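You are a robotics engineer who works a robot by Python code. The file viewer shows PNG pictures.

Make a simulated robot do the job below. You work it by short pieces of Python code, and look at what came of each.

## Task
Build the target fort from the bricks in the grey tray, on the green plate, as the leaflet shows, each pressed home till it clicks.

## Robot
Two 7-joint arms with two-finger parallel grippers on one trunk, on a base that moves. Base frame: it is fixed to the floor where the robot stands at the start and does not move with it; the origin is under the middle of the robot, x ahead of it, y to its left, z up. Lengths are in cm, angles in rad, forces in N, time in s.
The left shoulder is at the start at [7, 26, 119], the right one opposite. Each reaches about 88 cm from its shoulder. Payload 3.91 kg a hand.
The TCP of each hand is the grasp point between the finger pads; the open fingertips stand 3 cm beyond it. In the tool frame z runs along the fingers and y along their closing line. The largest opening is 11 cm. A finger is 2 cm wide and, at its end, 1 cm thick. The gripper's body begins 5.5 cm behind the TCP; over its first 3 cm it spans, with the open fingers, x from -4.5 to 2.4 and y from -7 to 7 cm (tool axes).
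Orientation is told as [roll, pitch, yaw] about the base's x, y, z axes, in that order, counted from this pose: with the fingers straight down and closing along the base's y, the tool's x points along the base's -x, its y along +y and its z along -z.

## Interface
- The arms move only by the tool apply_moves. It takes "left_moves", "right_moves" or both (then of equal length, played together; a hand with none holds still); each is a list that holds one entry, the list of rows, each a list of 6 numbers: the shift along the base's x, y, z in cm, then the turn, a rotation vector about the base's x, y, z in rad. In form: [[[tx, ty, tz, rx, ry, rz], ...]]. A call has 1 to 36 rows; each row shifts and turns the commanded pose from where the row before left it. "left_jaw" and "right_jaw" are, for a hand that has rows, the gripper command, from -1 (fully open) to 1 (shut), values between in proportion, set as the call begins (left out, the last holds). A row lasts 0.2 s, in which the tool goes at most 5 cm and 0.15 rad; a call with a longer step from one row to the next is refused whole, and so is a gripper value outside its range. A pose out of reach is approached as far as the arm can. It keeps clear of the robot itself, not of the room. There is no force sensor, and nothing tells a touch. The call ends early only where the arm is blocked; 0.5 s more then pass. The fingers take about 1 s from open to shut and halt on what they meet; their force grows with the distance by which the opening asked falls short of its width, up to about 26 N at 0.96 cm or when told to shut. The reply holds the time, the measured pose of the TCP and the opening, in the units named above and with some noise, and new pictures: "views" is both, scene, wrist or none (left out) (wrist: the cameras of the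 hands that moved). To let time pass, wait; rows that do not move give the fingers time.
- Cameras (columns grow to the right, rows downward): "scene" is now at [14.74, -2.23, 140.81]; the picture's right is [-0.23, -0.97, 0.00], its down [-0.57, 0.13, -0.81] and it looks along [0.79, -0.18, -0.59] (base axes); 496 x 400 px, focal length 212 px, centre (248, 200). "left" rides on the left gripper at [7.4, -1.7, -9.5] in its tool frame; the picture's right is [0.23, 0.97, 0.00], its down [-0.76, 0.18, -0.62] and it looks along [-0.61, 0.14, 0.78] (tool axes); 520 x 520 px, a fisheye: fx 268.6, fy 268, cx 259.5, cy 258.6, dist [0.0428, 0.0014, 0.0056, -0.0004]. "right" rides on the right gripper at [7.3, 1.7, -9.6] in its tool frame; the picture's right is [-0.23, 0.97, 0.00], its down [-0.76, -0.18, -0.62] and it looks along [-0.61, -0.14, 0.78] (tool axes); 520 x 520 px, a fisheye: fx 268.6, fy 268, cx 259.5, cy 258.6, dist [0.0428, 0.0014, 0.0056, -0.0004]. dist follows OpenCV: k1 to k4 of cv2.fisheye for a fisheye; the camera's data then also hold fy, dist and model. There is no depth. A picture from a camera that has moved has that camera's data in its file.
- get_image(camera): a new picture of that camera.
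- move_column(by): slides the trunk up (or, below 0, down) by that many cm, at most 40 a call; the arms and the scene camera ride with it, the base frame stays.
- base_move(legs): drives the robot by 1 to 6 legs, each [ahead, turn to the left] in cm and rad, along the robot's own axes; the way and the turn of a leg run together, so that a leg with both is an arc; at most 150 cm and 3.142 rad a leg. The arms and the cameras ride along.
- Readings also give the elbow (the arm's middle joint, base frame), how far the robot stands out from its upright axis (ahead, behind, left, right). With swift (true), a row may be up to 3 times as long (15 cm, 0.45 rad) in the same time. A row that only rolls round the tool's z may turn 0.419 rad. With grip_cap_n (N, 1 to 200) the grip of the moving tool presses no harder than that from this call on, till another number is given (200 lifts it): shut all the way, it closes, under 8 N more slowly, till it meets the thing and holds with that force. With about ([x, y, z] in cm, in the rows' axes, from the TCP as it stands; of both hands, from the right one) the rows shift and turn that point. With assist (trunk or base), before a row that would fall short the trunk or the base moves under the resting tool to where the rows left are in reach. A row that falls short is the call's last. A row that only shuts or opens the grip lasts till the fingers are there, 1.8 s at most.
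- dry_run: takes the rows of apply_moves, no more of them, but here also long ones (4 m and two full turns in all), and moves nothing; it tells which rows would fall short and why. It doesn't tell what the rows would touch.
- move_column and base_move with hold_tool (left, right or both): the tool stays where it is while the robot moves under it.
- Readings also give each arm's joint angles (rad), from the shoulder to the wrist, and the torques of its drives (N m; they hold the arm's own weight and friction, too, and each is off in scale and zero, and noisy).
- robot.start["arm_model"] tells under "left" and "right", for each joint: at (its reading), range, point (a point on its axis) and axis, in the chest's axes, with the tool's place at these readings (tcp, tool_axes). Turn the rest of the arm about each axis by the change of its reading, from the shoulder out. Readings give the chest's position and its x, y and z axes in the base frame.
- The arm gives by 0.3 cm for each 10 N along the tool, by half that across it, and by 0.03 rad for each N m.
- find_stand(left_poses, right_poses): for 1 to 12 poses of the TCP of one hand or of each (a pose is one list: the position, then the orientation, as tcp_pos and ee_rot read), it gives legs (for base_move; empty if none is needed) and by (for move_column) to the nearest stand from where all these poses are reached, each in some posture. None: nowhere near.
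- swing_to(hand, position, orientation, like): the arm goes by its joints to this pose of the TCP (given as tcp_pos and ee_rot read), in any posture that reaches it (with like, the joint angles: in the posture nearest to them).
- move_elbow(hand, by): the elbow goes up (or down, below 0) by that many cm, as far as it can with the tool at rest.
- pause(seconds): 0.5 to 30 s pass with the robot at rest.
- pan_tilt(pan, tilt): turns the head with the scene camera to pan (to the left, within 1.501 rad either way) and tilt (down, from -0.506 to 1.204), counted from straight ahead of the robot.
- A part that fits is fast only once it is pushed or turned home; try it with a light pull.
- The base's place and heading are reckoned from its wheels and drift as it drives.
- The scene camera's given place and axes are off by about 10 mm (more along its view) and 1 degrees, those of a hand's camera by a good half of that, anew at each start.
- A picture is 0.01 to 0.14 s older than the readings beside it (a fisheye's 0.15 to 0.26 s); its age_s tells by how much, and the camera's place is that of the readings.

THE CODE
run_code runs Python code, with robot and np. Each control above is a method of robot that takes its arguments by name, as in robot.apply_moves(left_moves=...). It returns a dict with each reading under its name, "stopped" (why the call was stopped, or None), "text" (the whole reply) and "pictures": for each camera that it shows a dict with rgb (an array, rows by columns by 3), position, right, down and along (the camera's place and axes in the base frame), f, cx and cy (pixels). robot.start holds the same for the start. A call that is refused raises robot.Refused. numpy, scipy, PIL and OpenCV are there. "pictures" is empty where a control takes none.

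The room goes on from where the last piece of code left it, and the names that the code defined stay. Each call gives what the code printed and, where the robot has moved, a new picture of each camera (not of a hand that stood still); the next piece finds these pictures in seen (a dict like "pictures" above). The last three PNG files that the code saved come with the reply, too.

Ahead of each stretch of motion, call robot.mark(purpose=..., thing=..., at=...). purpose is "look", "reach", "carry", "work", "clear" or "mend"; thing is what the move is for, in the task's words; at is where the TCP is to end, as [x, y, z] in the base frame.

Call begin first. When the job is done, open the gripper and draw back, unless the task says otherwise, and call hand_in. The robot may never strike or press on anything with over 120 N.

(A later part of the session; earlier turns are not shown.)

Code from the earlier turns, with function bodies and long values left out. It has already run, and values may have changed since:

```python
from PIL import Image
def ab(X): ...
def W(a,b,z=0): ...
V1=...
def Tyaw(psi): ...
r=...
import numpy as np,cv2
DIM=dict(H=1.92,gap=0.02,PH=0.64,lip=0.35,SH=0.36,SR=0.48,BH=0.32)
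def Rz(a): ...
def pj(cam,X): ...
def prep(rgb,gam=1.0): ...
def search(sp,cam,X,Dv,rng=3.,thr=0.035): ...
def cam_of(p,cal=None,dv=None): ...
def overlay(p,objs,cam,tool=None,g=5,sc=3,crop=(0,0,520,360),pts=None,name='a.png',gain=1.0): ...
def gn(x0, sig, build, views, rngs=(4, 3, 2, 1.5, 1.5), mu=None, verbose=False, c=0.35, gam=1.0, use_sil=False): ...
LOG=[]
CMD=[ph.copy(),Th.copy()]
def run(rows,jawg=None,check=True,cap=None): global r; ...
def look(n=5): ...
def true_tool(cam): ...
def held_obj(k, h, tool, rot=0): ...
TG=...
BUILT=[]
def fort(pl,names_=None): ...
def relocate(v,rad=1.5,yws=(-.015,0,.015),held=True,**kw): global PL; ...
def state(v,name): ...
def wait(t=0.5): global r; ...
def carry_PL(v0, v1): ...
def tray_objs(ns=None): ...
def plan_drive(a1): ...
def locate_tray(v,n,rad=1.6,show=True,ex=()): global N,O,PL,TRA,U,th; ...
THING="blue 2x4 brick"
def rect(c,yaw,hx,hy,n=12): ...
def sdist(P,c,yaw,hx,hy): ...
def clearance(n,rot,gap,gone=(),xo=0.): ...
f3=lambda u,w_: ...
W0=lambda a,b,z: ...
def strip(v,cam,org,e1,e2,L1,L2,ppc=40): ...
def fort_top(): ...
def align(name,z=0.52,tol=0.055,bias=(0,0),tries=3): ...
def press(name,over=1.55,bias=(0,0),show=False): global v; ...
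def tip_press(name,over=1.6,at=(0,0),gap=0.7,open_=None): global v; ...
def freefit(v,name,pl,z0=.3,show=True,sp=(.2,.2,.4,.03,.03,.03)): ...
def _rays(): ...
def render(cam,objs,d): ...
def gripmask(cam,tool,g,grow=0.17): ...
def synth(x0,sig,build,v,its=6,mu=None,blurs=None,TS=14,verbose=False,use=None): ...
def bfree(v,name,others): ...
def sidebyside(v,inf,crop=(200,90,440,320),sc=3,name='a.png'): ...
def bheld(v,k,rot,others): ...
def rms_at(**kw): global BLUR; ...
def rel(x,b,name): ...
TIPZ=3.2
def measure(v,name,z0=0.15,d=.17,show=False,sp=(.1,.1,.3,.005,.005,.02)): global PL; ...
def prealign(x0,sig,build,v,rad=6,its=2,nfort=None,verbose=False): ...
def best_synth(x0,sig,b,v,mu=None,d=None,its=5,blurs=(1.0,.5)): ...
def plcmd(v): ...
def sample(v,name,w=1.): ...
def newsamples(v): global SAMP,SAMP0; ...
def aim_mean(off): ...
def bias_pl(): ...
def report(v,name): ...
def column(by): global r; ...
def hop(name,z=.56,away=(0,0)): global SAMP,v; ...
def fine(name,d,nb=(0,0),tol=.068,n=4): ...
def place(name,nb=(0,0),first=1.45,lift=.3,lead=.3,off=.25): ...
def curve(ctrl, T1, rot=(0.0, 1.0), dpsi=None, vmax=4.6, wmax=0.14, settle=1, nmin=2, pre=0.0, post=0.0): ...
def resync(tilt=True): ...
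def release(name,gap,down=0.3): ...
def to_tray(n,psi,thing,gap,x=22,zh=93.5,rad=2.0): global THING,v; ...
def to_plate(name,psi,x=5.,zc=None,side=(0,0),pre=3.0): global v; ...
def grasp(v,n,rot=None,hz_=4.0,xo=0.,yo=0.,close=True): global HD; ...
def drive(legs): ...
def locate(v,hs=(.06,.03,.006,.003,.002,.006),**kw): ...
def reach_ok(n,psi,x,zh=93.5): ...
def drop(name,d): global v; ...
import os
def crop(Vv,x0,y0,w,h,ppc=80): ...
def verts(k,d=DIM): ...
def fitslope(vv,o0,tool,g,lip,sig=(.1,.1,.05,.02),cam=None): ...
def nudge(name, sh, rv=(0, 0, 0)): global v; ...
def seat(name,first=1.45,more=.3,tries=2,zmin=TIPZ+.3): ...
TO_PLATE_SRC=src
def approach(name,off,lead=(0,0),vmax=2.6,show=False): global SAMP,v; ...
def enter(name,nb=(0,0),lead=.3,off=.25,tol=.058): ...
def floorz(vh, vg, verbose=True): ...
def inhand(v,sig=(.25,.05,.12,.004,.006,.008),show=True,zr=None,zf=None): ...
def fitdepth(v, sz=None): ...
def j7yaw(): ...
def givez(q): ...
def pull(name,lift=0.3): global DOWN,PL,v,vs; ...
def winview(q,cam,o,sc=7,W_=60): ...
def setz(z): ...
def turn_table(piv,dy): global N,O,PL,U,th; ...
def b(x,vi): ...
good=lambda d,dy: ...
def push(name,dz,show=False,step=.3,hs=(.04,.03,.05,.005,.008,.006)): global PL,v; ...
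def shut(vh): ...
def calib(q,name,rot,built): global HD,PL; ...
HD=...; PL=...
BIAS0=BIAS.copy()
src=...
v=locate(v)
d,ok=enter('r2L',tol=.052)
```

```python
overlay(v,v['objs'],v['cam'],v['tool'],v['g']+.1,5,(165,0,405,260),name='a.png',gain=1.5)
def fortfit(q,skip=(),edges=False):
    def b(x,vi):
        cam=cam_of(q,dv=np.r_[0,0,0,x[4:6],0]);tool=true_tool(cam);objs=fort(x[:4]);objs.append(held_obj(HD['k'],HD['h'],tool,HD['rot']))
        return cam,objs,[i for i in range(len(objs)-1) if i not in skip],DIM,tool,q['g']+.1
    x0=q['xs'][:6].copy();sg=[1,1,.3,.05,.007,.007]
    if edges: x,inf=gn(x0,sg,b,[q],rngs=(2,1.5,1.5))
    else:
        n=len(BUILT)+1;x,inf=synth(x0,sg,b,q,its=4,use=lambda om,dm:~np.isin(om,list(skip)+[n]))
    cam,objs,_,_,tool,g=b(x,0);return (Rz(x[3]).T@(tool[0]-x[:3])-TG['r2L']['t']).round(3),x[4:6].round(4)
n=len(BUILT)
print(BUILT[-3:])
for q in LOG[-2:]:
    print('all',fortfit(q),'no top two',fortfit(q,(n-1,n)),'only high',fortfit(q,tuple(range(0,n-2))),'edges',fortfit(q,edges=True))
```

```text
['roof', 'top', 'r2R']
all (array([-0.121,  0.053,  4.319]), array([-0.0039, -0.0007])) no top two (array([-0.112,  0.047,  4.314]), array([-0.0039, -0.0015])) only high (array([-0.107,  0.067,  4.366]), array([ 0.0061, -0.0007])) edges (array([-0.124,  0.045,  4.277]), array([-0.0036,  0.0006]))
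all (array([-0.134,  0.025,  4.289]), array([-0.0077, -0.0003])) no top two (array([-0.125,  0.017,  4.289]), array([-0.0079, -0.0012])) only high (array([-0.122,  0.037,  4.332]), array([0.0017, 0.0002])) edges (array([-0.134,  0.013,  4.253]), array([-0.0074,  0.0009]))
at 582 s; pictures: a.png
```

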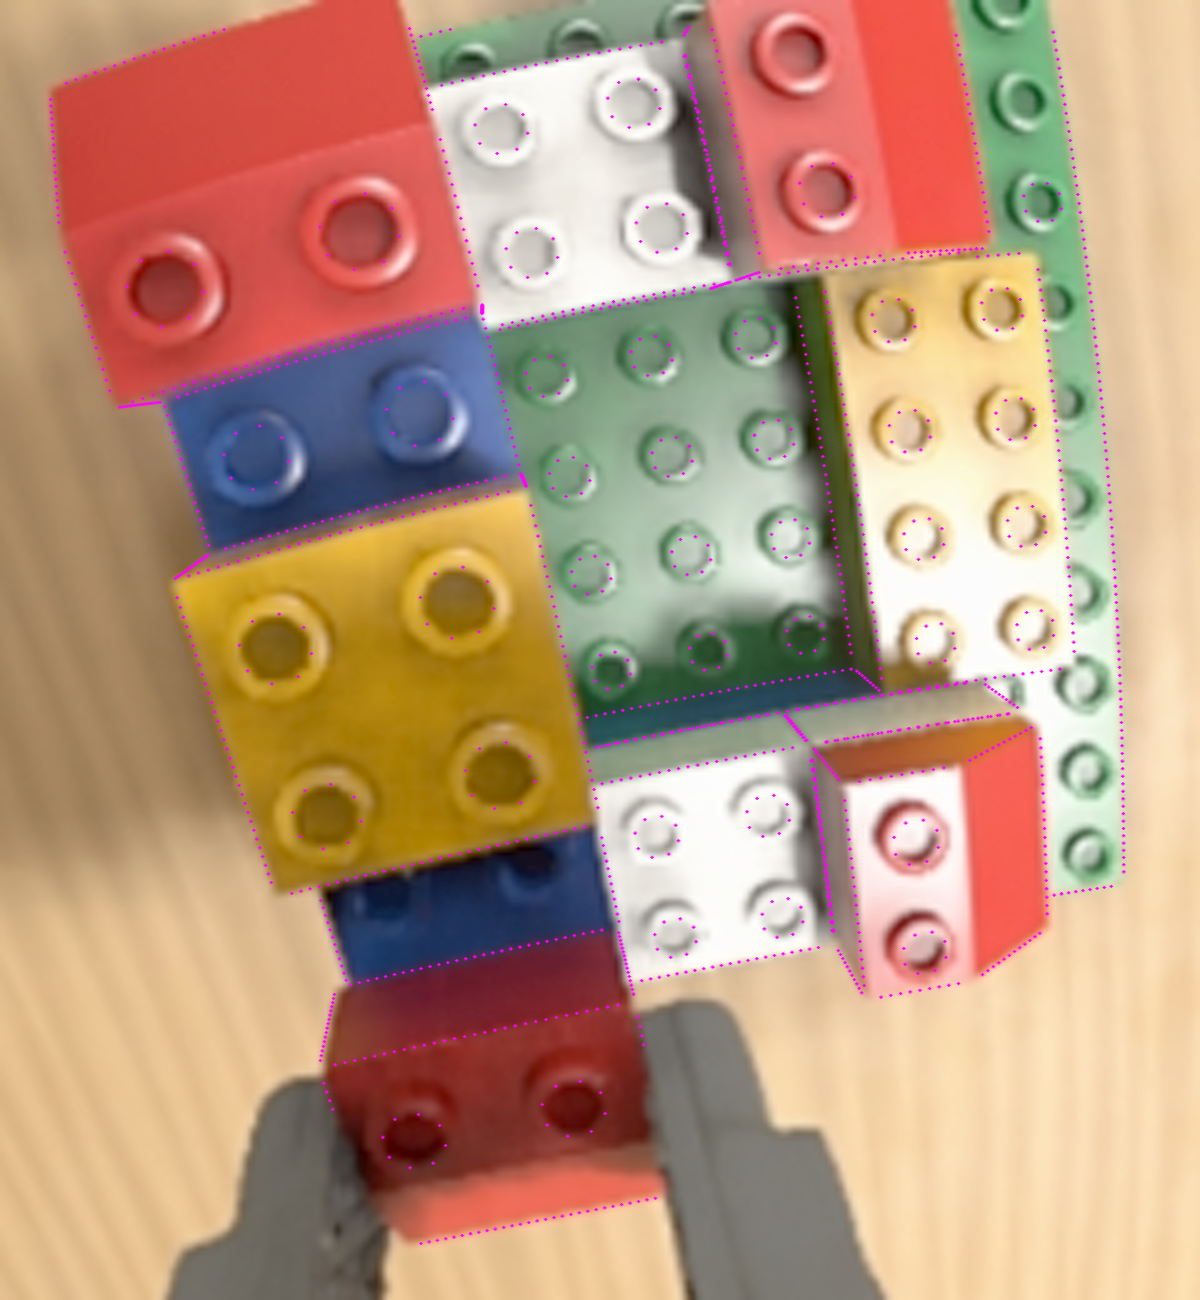

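```python
robot.mark(purpose="mend",thing=THING,at=[float(x) for x in CMD[0]+[0,0,.6]])
setz(3.905);v=locate(v);d=report(v,'r2L')
sh=Rz(PL[3])@np.array([.10,-.01,0])
run([[0,0,.72,0,0,0],[float(sh[0]),float(sh[1]),0,0,0,0]]+[[0.]*6]*2,check=False)
v=locate(look());newsamples(v);sample(v,'r2L');d=report(v,'r2L')
```

```text
locate: plate [12.08 38.75 84.47] -0.092 tilt [-0.008 -0.   ] held [-0.019 -0.005  3.902  0.001 -0.014 -0.005] studs 26 0.43 rms 0.0587 step 0.000
  >> r2L: off [-0.098  0.029  0.423] yaw -0.0000 tilt [ 0.012 -0.007] | give 0.47 J2 12.1 | grip z 3.902
t 582.6 stop None tcp [16.55 44.11 97.1 ] err [ 0.07 -0.07 -0.15] [ 0.003 -0.001  0.008] gap 3.03 q [ 0.91  2.02 -1.73  1.39 -0.84  0.4   1.16] elb [  7.  25. 136.]
  locate: plate [12.25 38.82 84.34] -0.091 tilt [-0.005  0.001] held [-0.017 -0.     3.901 -0.    -0.013 -0.005] studs 26 0.40 rms 0.0588 step 0.001
  samples [([0.078, -0.005, -0.646], -0.0001)]
  >> r2L: off [-0.031 -0.021  0.681] yaw 0.0001 tilt [ 0.013 -0.003] | give -0.10 J2 16.3 | grip z 3.901
at 583 s; pictures: scene
```

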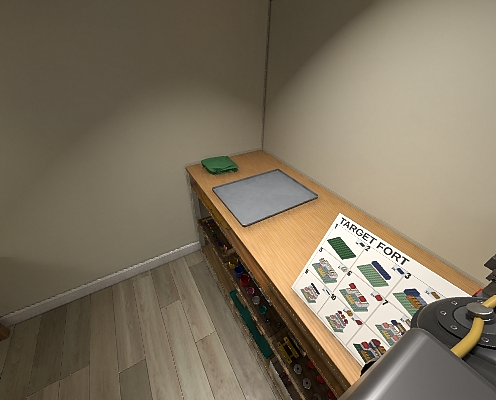

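```python
d=nudge('r2L',[.04,.015,-.12])
if abs(d[0]-.005)<.04 and abs(d[1])<.05: d,ok=drop('r2L',d);print(ok)
```

```text
t 583.3 stop None tcp [16.44 44.06 96.96] err [-0.02 -0.06 -0.17] [ 0.003 -0.001  0.008] gap 3.03 q [ 0.91  2.02 -1.74  1.39 -0.84  0.4   1.16] elb [  7.  25. 136.]
  locate: plate [12.15 38.66 84.35] -0.089 tilt [-0.005  0.001] held [-0.017 -0.003  3.901  0.001 -0.014 -0.004] studs 25 0.49 rms 0.0581 step 0.002
  >> r2L: off [ 0.061 -0.008  0.545] yaw -0.0012 tilt [ 0.014 -0.003] | give -0.11 J2 15.8 | grip z 3.901
at 583 s; pictures: scene
```

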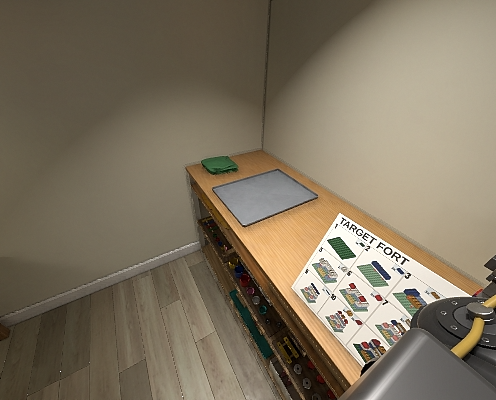

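```python
d,ok=drop('r2L',d);print(ok)
```

```text
column t 584.2 None chest 128.32 -> 127.66 [-78.7, 15.3] tcp [16.39 43.99 97.03] err [-0.1  -0.03  0.48]
  locate: plate [12.05 38.73 84.32] -0.091 tilt [-0.008 -0.002] held [-0.019  0.002  3.901  0.001 -0.014 -0.005] studs 25 0.43 rms 0.0593 step 0.001
  >> r2L: off [ 0.061 -0.049  0.413] yaw -0.0019 tilt [ 0.018 -0.007] | give 0.42 J2 13.6 | grip z 3.901
False
at 584 s; pictures: scene, left
```

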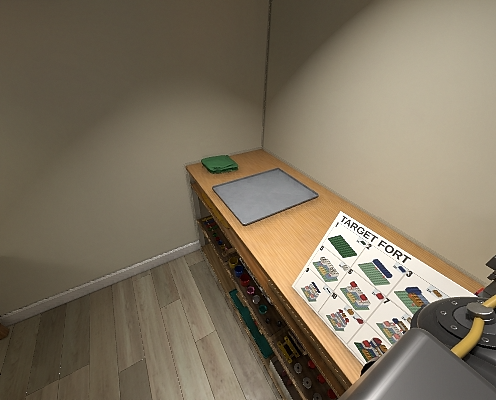

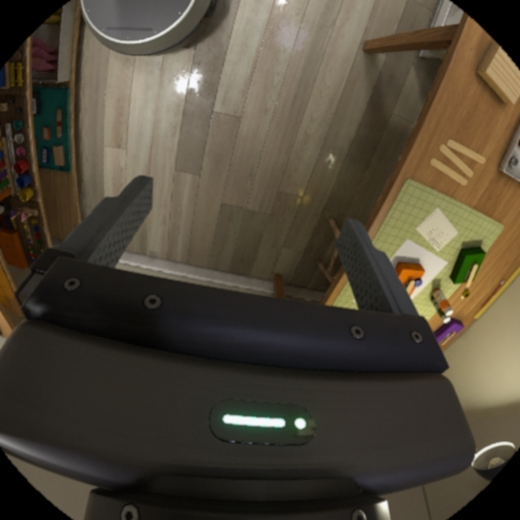

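```python
robot.mark(purpose="mend",thing=THING,at=[float(x) for x in CMD[0]+[0,0,.6]])
setz(3.93);v=locate(v);d=report(v,'r2L')
ts=[q for q in LOG[-6:]]
newsamples(ts[-2])
for q,w in ((ts[-5],.5),(ts[-3],1),(ts[-2],1)): sample(q,'r2L',w)
p,T=aim_mean(bias_pl()+[0,0,.56]);dl=p-CMD[0];print(Rz(PL[3]).T@dl)
sh=.5*dl+.5*Rz(PL[3])@np.r_[-d[:2],0]
run([[0,0,float(dl[2]),0,0,0],[float(sh[0]),float(sh[1]),0,0,0,0]]+[[0.]*6]*2,check=False)
v=locate(look());sample(v,'r2L');d=report(v,'r2L')
```

```text
locate: plate [12.05 38.73 84.32] -0.091 tilt [-0.008 -0.002] held [-0.034  0.005  3.927  0.001 -0.014 -0.006] studs 26 0.42 rms 0.0593 step 0.001
  >> r2L: off [ 0.047 -0.052  0.387] yaw -0.0008 tilt [ 0.018 -0.007] | give 0.42 J2 13.6 | grip z 3.927
  samples [([0.016, -0.061, -0.394], -0.0001)]
  samples [([0.016, -0.061, -0.394], -0.0001), ([0.055, -0.015, -0.501], -0.0011)]
  samples [([0.016, -0.061, -0.394], -0.0001), ([0.055, -0.015, -0.501], -0.0011), ([0.004, -0.01, -0.483], -0.0009)]
[-0.0207  0.0034  0.6275]
t 585.0 stop None tcp [16.61 43.96 97.19] err [0.02 0.12 0.01] [0.002 0.002 0.01 ] gap 3.03 q [ 0.9   2.03 -1.71  1.4  -0.86  0.4   1.16] elb [  7.  25. 136.]
  locate: plate [12.17 38.7  84.46] -0.091 tilt [-0.004  0.   ] held [-0.029 -0.003  3.926  0.001 -0.013 -0.004] studs 26 0.46 rms 0.0593 step 0.001
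  samples [([0.016, -0.061, -0.394], -0.0001), ([0.055, -0.015, -0.501], -0.0011), ([0.004, -0.01, -0.483], -0.0009), ([0.038, 0.02, -0.495], 0.0004)]
  >> r2L: off [-0.024 -0.018  0.583] yaw -0.0004 tilt [ 0.013 -0.003] | give 0.04 J2 16.5 | grip z 3.926
at 585 s; pictures: scene
```

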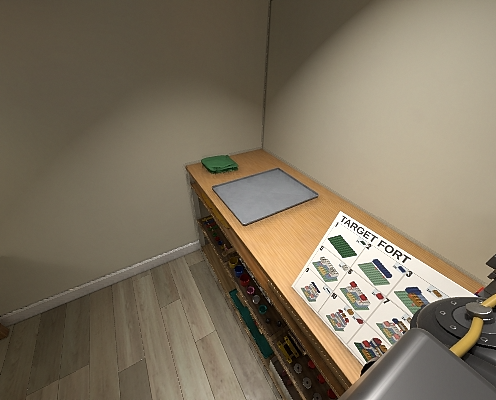

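```python
d,ok=drop('r2L',d);print(ok)
```

```text
column t 585.8 None chest 127.65 -> 127.17 [-78.1, 15.9] tcp [16.45 43.96 96.78] err [-0.11  0.03  0.21]
  locate: plate [12.16 38.7  84.36] -0.094 tilt [-0.005 -0.001] held [-0.032 -0.001  3.927  0.001 -0.014 -0.004] studs 25 0.42 rms 0.0589 step 0.002
  >> r2L: off [-0.041 -0.025  0.258] yaw 0.0025 tilt [ 0.015 -0.006] | give 0.24 J2 15.1 | grip z 3.927
True
at 586 s; pictures: scene, right, left
```

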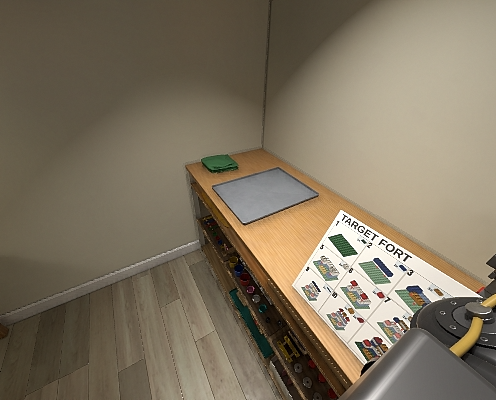

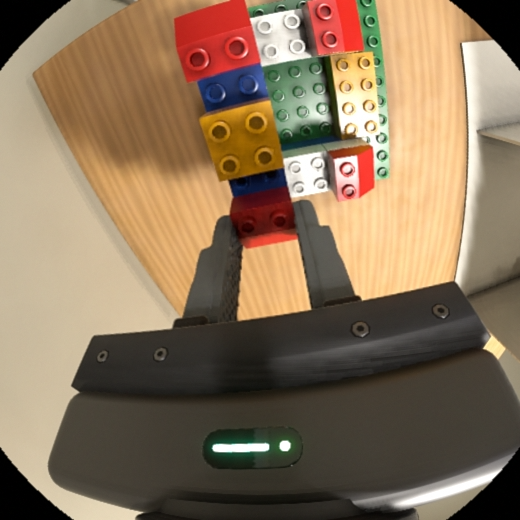

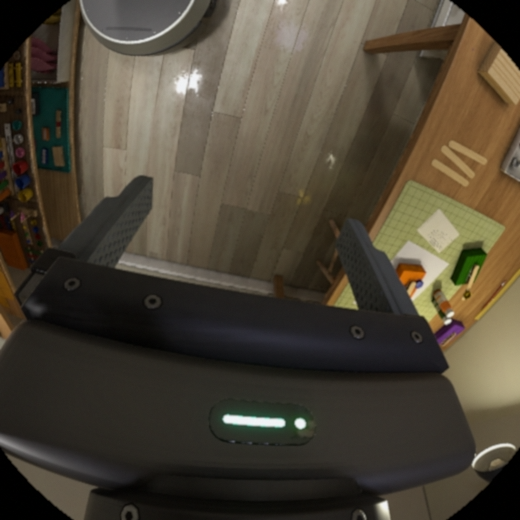

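```python
d=push('r2L',1.0,hs=(.04,.03,.015,.005,.008,.006));ok=d[2]<.12;print(ok)
if ok: ok=pull('r2L');print(ok)
```

```text
t 587.1 stop None tcp [16.49 44.05 96.51] err [-0.02 -0.02  0.94] [-0.003 -0.003  0.008] gap 3.03 q [ 0.9   2.02 -1.72  1.38 -0.85  0.4   1.16] elb [  7.  25. 135.]
  locate: plate [12.22 38.78 84.44] -0.093 tilt [-0.005 -0.   ] held [-0.013 -0.007  3.904 -0.001 -0.013 -0.002] studs 25 0.39 rms 0.0588 step 0.001
  hand sank 0.303
  >> r2L: off [-0.02  -0.011 -0.022] yaw -0.0008 tilt [ 0.014 -0.008] | give 0.99 J2 9.2 | grip z 3.904
True
t 588.2 stop None tcp [16.43 44.06 96.78] err [-0.07 -0.06 -0.11] [ 0.003 -0.004  0.009] gap 3.03 q [ 0.9   2.04 -1.71  1.4  -0.86  0.4   1.16] elb [  7.  25. 136.]
  locate: plate [12.18 38.71 84.53] -0.094 tilt [-0.01   0.012] held [-0.013  0.     3.898 -0.001 -0.014 -0.001] studs 25 0.40 rms 0.0595 step 0.002
  >> r2L: off [-0.018 -0.02  -0.001] yaw 0.0008 tilt [ 0.004 -0.002] | give -0.15 J2 17.8 | grip z 3.898
  pull: hand rose 0.19, piece over its seat -0.001 (free give -0.04)
True
at 588 s; pictures: scene
```

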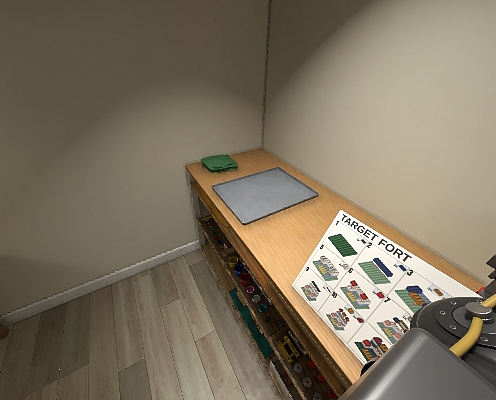

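```python
robot.mark(purpose="work",thing=THING,at=[float(x) for x in CMD[0]-[0,0,.3]])
run([[0,0,-.4,0,0,0],[0,0,-.4,0,0,0],[0.]*6],check=False);v=look();PL[2]=84.42;v=locate(v);d=report(v,'r2L')
assert abs(d[2])<.07
BUILT.append('r2L');BIAS=BIAS0.copy()
a_,b_=ab(PL[:3])[:2];Pend=W(a_+1.0,b_-2.5,106.0)
robot.mark(purpose="clear",thing="fort",at=[float(x) for x in Pend])
run([[0,0,.48,0,0,0]],check=False)
run([[0.]*6],jawg=8.0,check=False)
run(curve([np.r_[CMD[0][:2],104.],Pend],Tyaw(np.radians(-70)),dpsi=np.radians(-70)-j7yaw(),settle=2,pre=3.0))
v=look();v=relocate(v,rad=1.0,held=False,show=True)
overlay(v,v['objs'],v['cam'],v['tool'],v['g'],5,(160,70,400,310),name='a.png',gain=1.3)
```

```text
t 588.9 stop None tcp [16.62 44.02 96.57] err [0.07 0.08 0.48] [-0.002 -0.003  0.008] gap 3.03 q [ 0.9   2.03 -1.72  1.39 -0.85  0.4   1.16] elb [  7.  25. 135.]
  locate: plate [12.19 38.7  84.33] -0.097 tilt [-0.003  0.001] held [-0.01  -0.002  3.898 -0.002 -0.014  0.   ] studs 25 0.38 rms 0.0592 step 0.001
  >> r2L: off [-0.018 -0.018 -0.007] yaw 0.0000 tilt [ 0.014 -0.002] | give 0.44 J2 13.8 | grip z 3.898
t 589.8 stop None tcp [16.48 43.98 96.58] err [-0.07  0.03  0.01] [0.    0.001 0.01 ] gap 3.03 q [ 0.9   2.03 -1.72  1.4  -0.85  0.4   1.16] elb [  7.  25. 136.]
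t 590.7 stop None tcp [16.52 44.   96.56] err [-0.03  0.04 -0.01] [0.    0.001 0.01 ] gap 8.01 q [ 0.9   2.03 -1.72  1.4  -0.85  0.4   1.16] elb [  7.  25. 135.]
t 593.4 stop None tcp [ 13.12  36.12 105.95] err [-0.1   0.02 -0.05] [-0.003 -0.001  0.015] gap 8.01 q [ 1.04  2.34 -1.48  1.78 -1.2   0.29  2.3 ] elb [ -3.  20. 140.]
coarse [-0.1 -0.1] 0 score 0.88 next 0.59
  locate: plate [11.96 38.71 84.53] -0.098 tilt [-0.005  0.002] held  studs 25 1.53 rms 0.0599 step 0.005
at 593 s; pictures: scene, right, o.png, a.png
```

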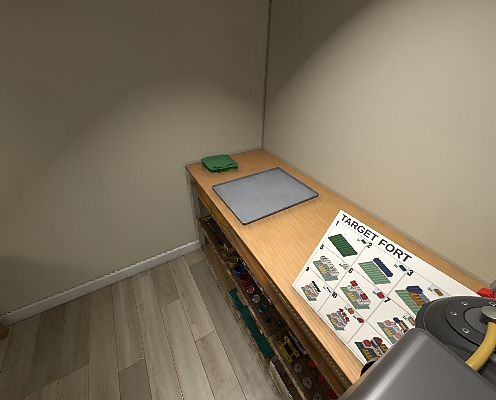

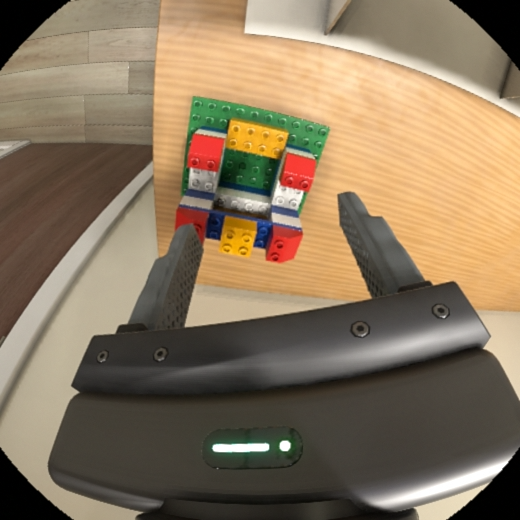

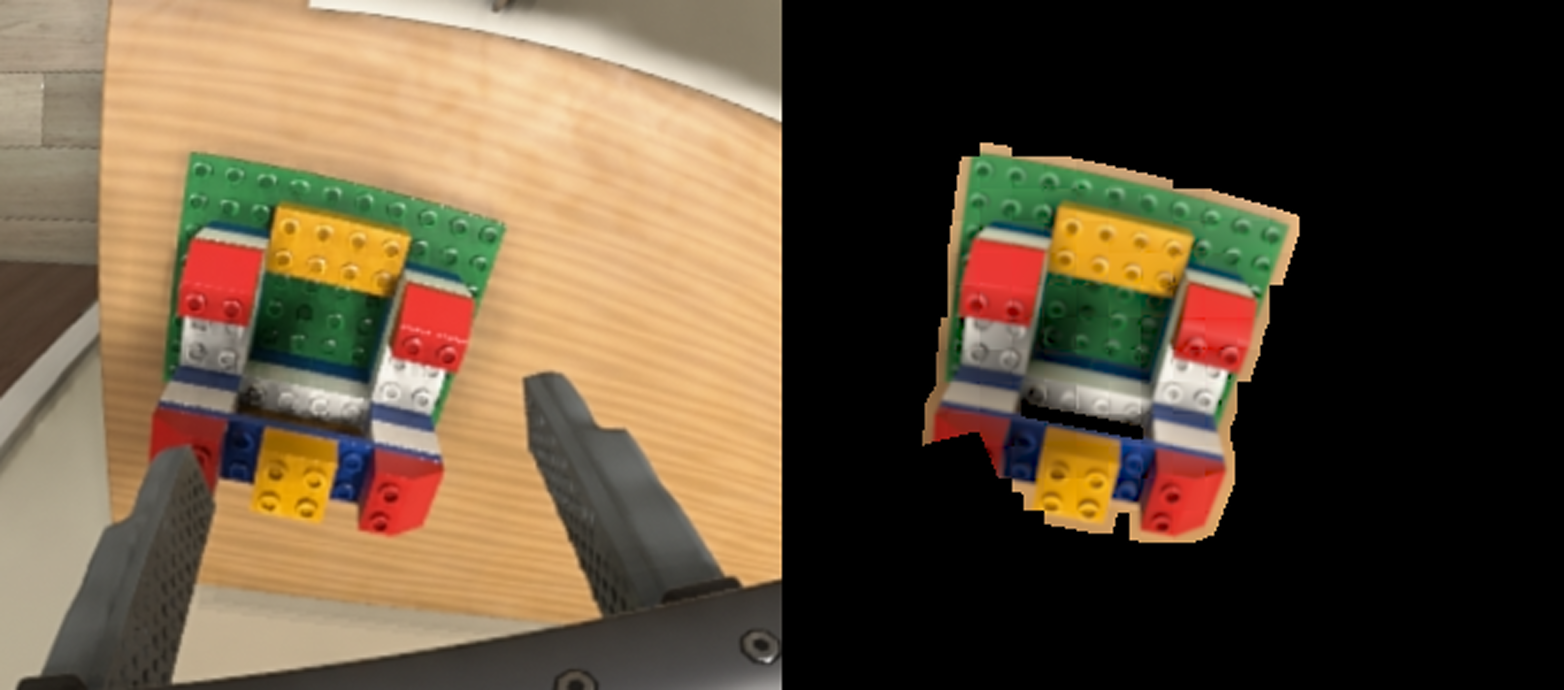

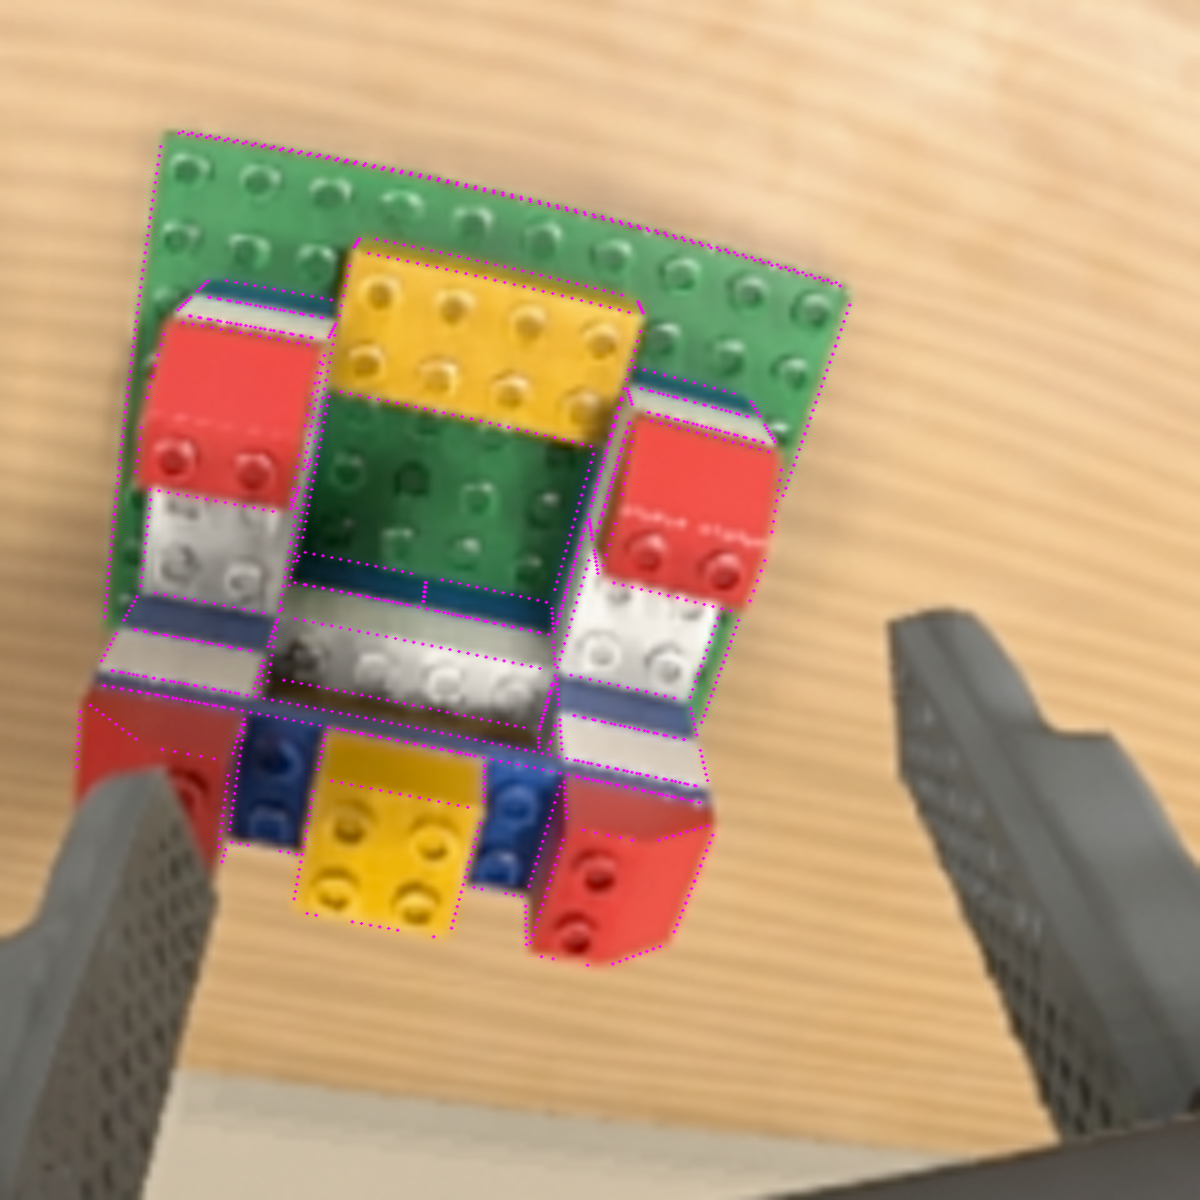

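```python
for n in ['rL','rR','roof','top','r2L','r2R','w2L','w2R']:
    try: measure(dict(v),n,z0=0.08,sp=(.02,.02,.3,.005,.005,.01))
    except Exception as e: print(n,e)
c=pj(v['cam'],(PL[:3]+[0,0,4])[None])[0]
M=cv2.getRotationMatrix2D((float(c[0]),float(c[1])),191,3.3);M[:,2]+=[330-c[0],315-c[1]]
im=cv2.warpAffine(v['rgb'],M,(660,630),flags=cv2.INTER_CUBIC)
Image.fromarray(np.hstack([im,crop(V1,22.3,20.5,8,7,90)[:630],crop(V1,31.3,20.8,9.5,7.6,83)[:630,:]])[:, :]).resize((1500,int(1500*630/(660+720+788)))).save('a.png')
print('fingertips over the fort top: %.1f cm'%(r['right_tcp_pos'][2]-TIPZ-PL[2]-fort_top()),'opening',r['right_finger_gap'],'left',r['left_finger_gap'])
```

```text
measure rL off [-0.011  0.032 -0.03 ] +-0.046 rot [ 0.    -0.002  0.001] plate [11.95 38.69 84.53] rms 0.0597 | tool-target [ 3.88 -1.16 17.7 ] tip height over seat 12.14 give 0.01 J2 11.67
measure rR off [-0.008  0.056 -0.082] +-0.050 rot [-0.002 -0.     0.014] plate [11.95 38.67 84.54] rms 0.0591 | tool-target [-5.71 -1.14 17.7 ] tip height over seat 12.13 give 0.01 J2 11.67
measure roof off [-0.009 -0.012  0.036] +-0.030 rot [ 0.001  0.    -0.004] plate [11.95 38.7  84.53] rms 0.0595 | tool-target [-0.91 -7.56 13.87] tip height over seat 9.59 give 0.01 J2 11.67
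measure top off [ 0.02   0.012 -0.055] +-0.029 rot [0.006 0.001 0.001] plate [11.96 38.72 84.55] rms 0.0596 | tool-target [-0.89 -7.58 13.21] tip height over seat 7.65 give 0.01 J2 11.67
measure r2L off [-0.022 -0.001  0.031] +-0.027 rot [ 0.007  0.003 -0.006] plate [11.93 38.75 84.52] rms 0.0593 | tool-target [ 3.87 -7.62 13.24] tip height over seat 7.67 give 0.01 J2 11.67
measure r2R off [0.013 0.01  0.087] +-0.039 rot [0.002 0.003 0.002] plate [11.96 38.7  84.53] rms 0.0598 | tool-target [-5.7  -7.57 13.23] tip height over seat 7.67 give 0.01 J2 11.67
measure w2L off [0.015 0.01  0.282] +-0.053 rot [-0.     0.     0.005] plate [11.95 38.7  84.53] rms 0.0596 | tool-target [ 3.89 -7.57 15.79] tip height over seat 10.22 give 0.01 J2 11.67
measure w2R off [0.006 0.004 0.359] +-0.055 rot [-0.     0.     0.004] plate [11.95 38.7  84.53] rms 0.0597 | tool-target [-5.71 -7.57 15.79] tip height over seat 10.22 give 0.01 J2 11.67
fingertips over the fort top: 7.6 cm opening 8.01 left 10.99
at 593 s; pictures: a.png
```

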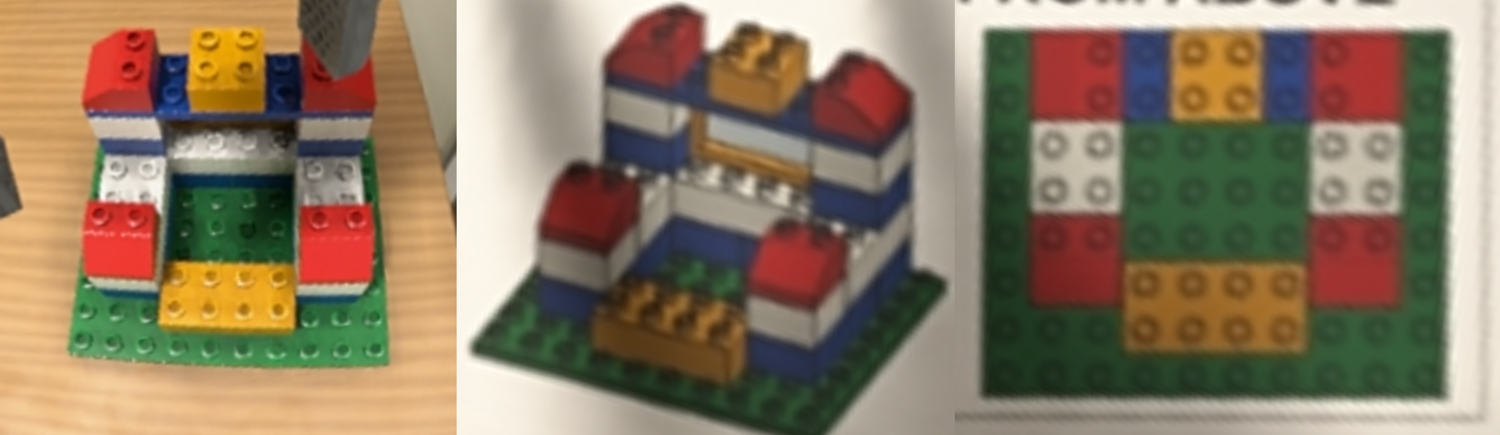

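```python
v=locate(v,held=False,quiet=True);sp=prep(v['rgb'],2.2)
for nm,x0 in (('left',-4.8),('right',4.8)):
    for z,lab in ((3.84,'white/blue'),(5.76,'blue/white'),(7.68,'white/plate'),(8.32,'plate/slope')):
        Xl=np.c_[np.linspace(x0-1.2,x0+1.2,15),np.full(15,3.21),np.full(15,z)];X=Xl@Rz(PL[3]).T+PL[:3];Dv=np.tile(Rz(PL[3])[:,0],(15,1))
        q,n_,w=search(sp,v['cam'],X,Dv,1.6,thr=.01);e=((q-pj(v['cam'],X))*n_).sum(1);s=((pj(v['cam'],X+[0,0,.1])-pj(v['cam'],X))*n_).sum(1)/.1
        print(nm,lab,'seam off its place by %.2f cm (%.2f px)'%(np.median((e/s)[w>0]),np.median(e[w>0])))
overlay(v,v['objs'],v['cam'],v['tool'],v['g'],10,(172,180,312,245),name='b.png',gain=1.2)
a=np.array(Image.open('b.png'));os.remove('b.png');b_=cv2.resize(v['rgb'][180:245,172:312],None,fx=10,fy=10,interpolation=cv2.INTER_CUBIC);Image.fromarray(np.vstack([a,b_])).save('a.png')
```

```text
left white/blue seam off its place by -0.01 cm (0.05 px)
left blue/white seam off its place by 0.04 cm (-0.19 px)
left white/plate seam off its place by 0.06 cm (-0.27 px)
left plate/slope seam off its place by 0.06 cm (-0.31 px)
right white/blue seam off its place by 0.06 cm (-0.22 px)
right blue/white seam off its place by 0.05 cm (-0.22 px)
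right white/plate seam off its place by 0.02 cm (-0.10 px)
right plate/slope seam off its place by 0.07 cm (-0.35 px)
at 593 s; pictures: a.png
```

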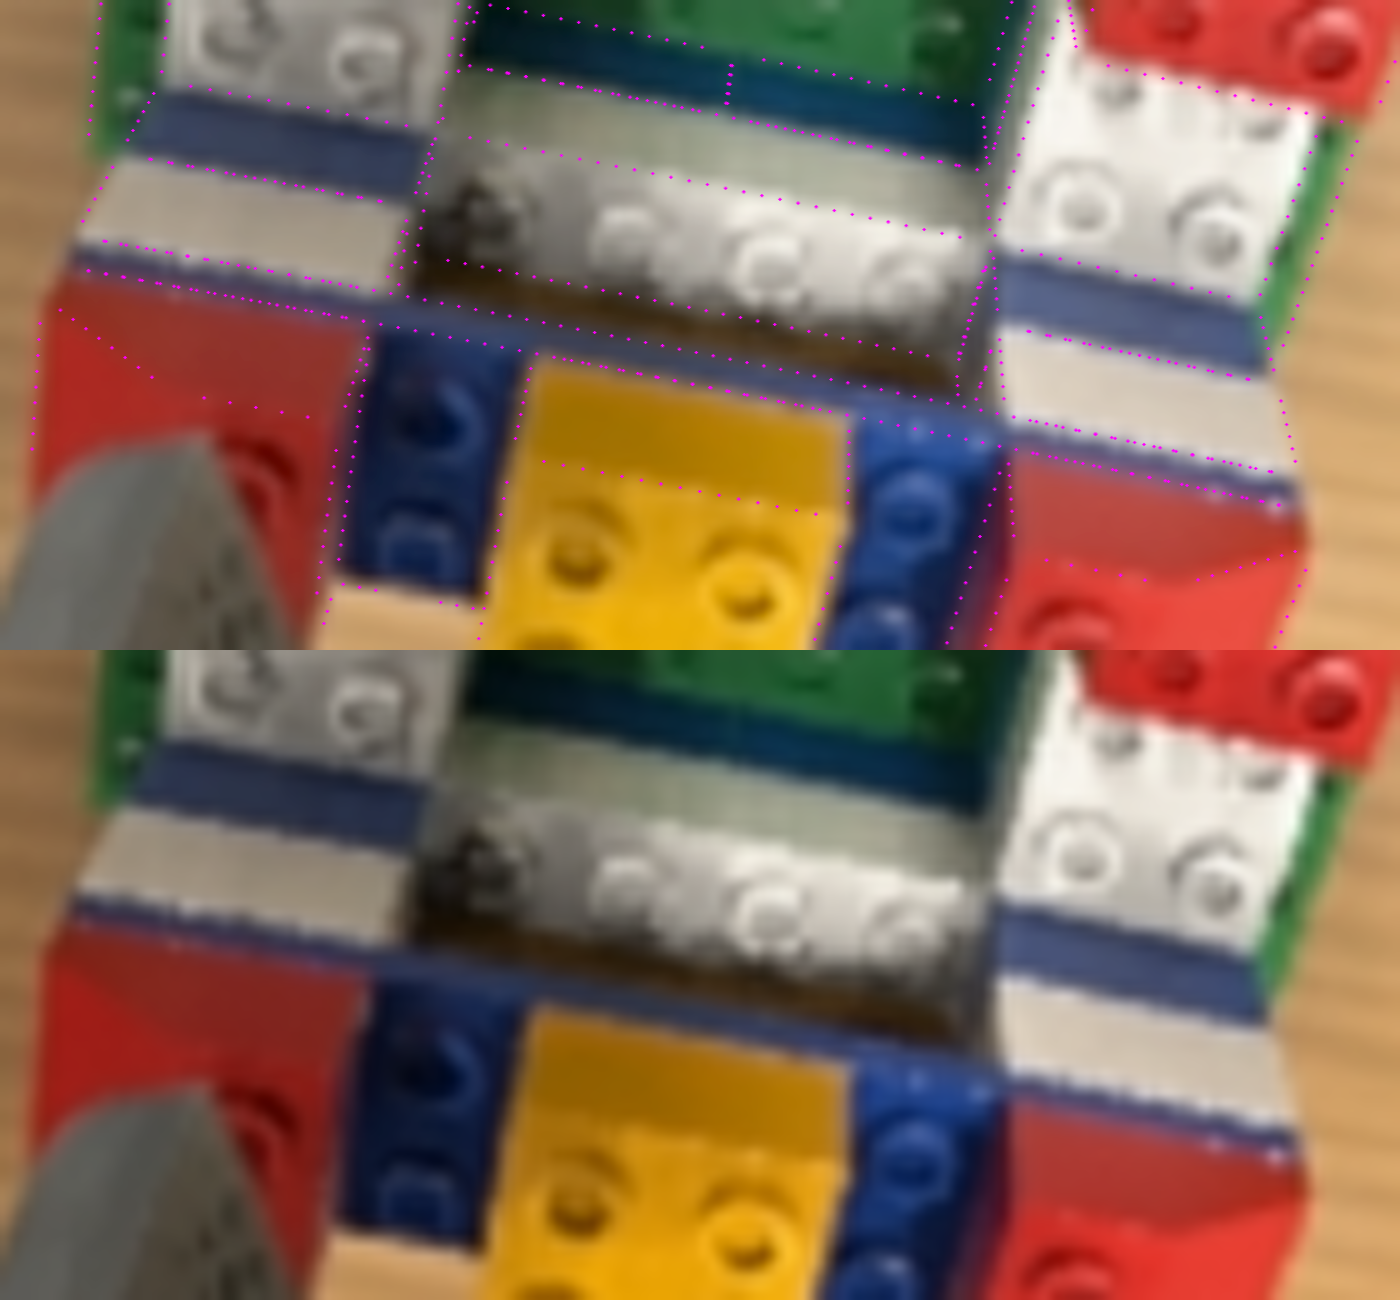

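Request:
hand_in()

```text
Handed in.
```

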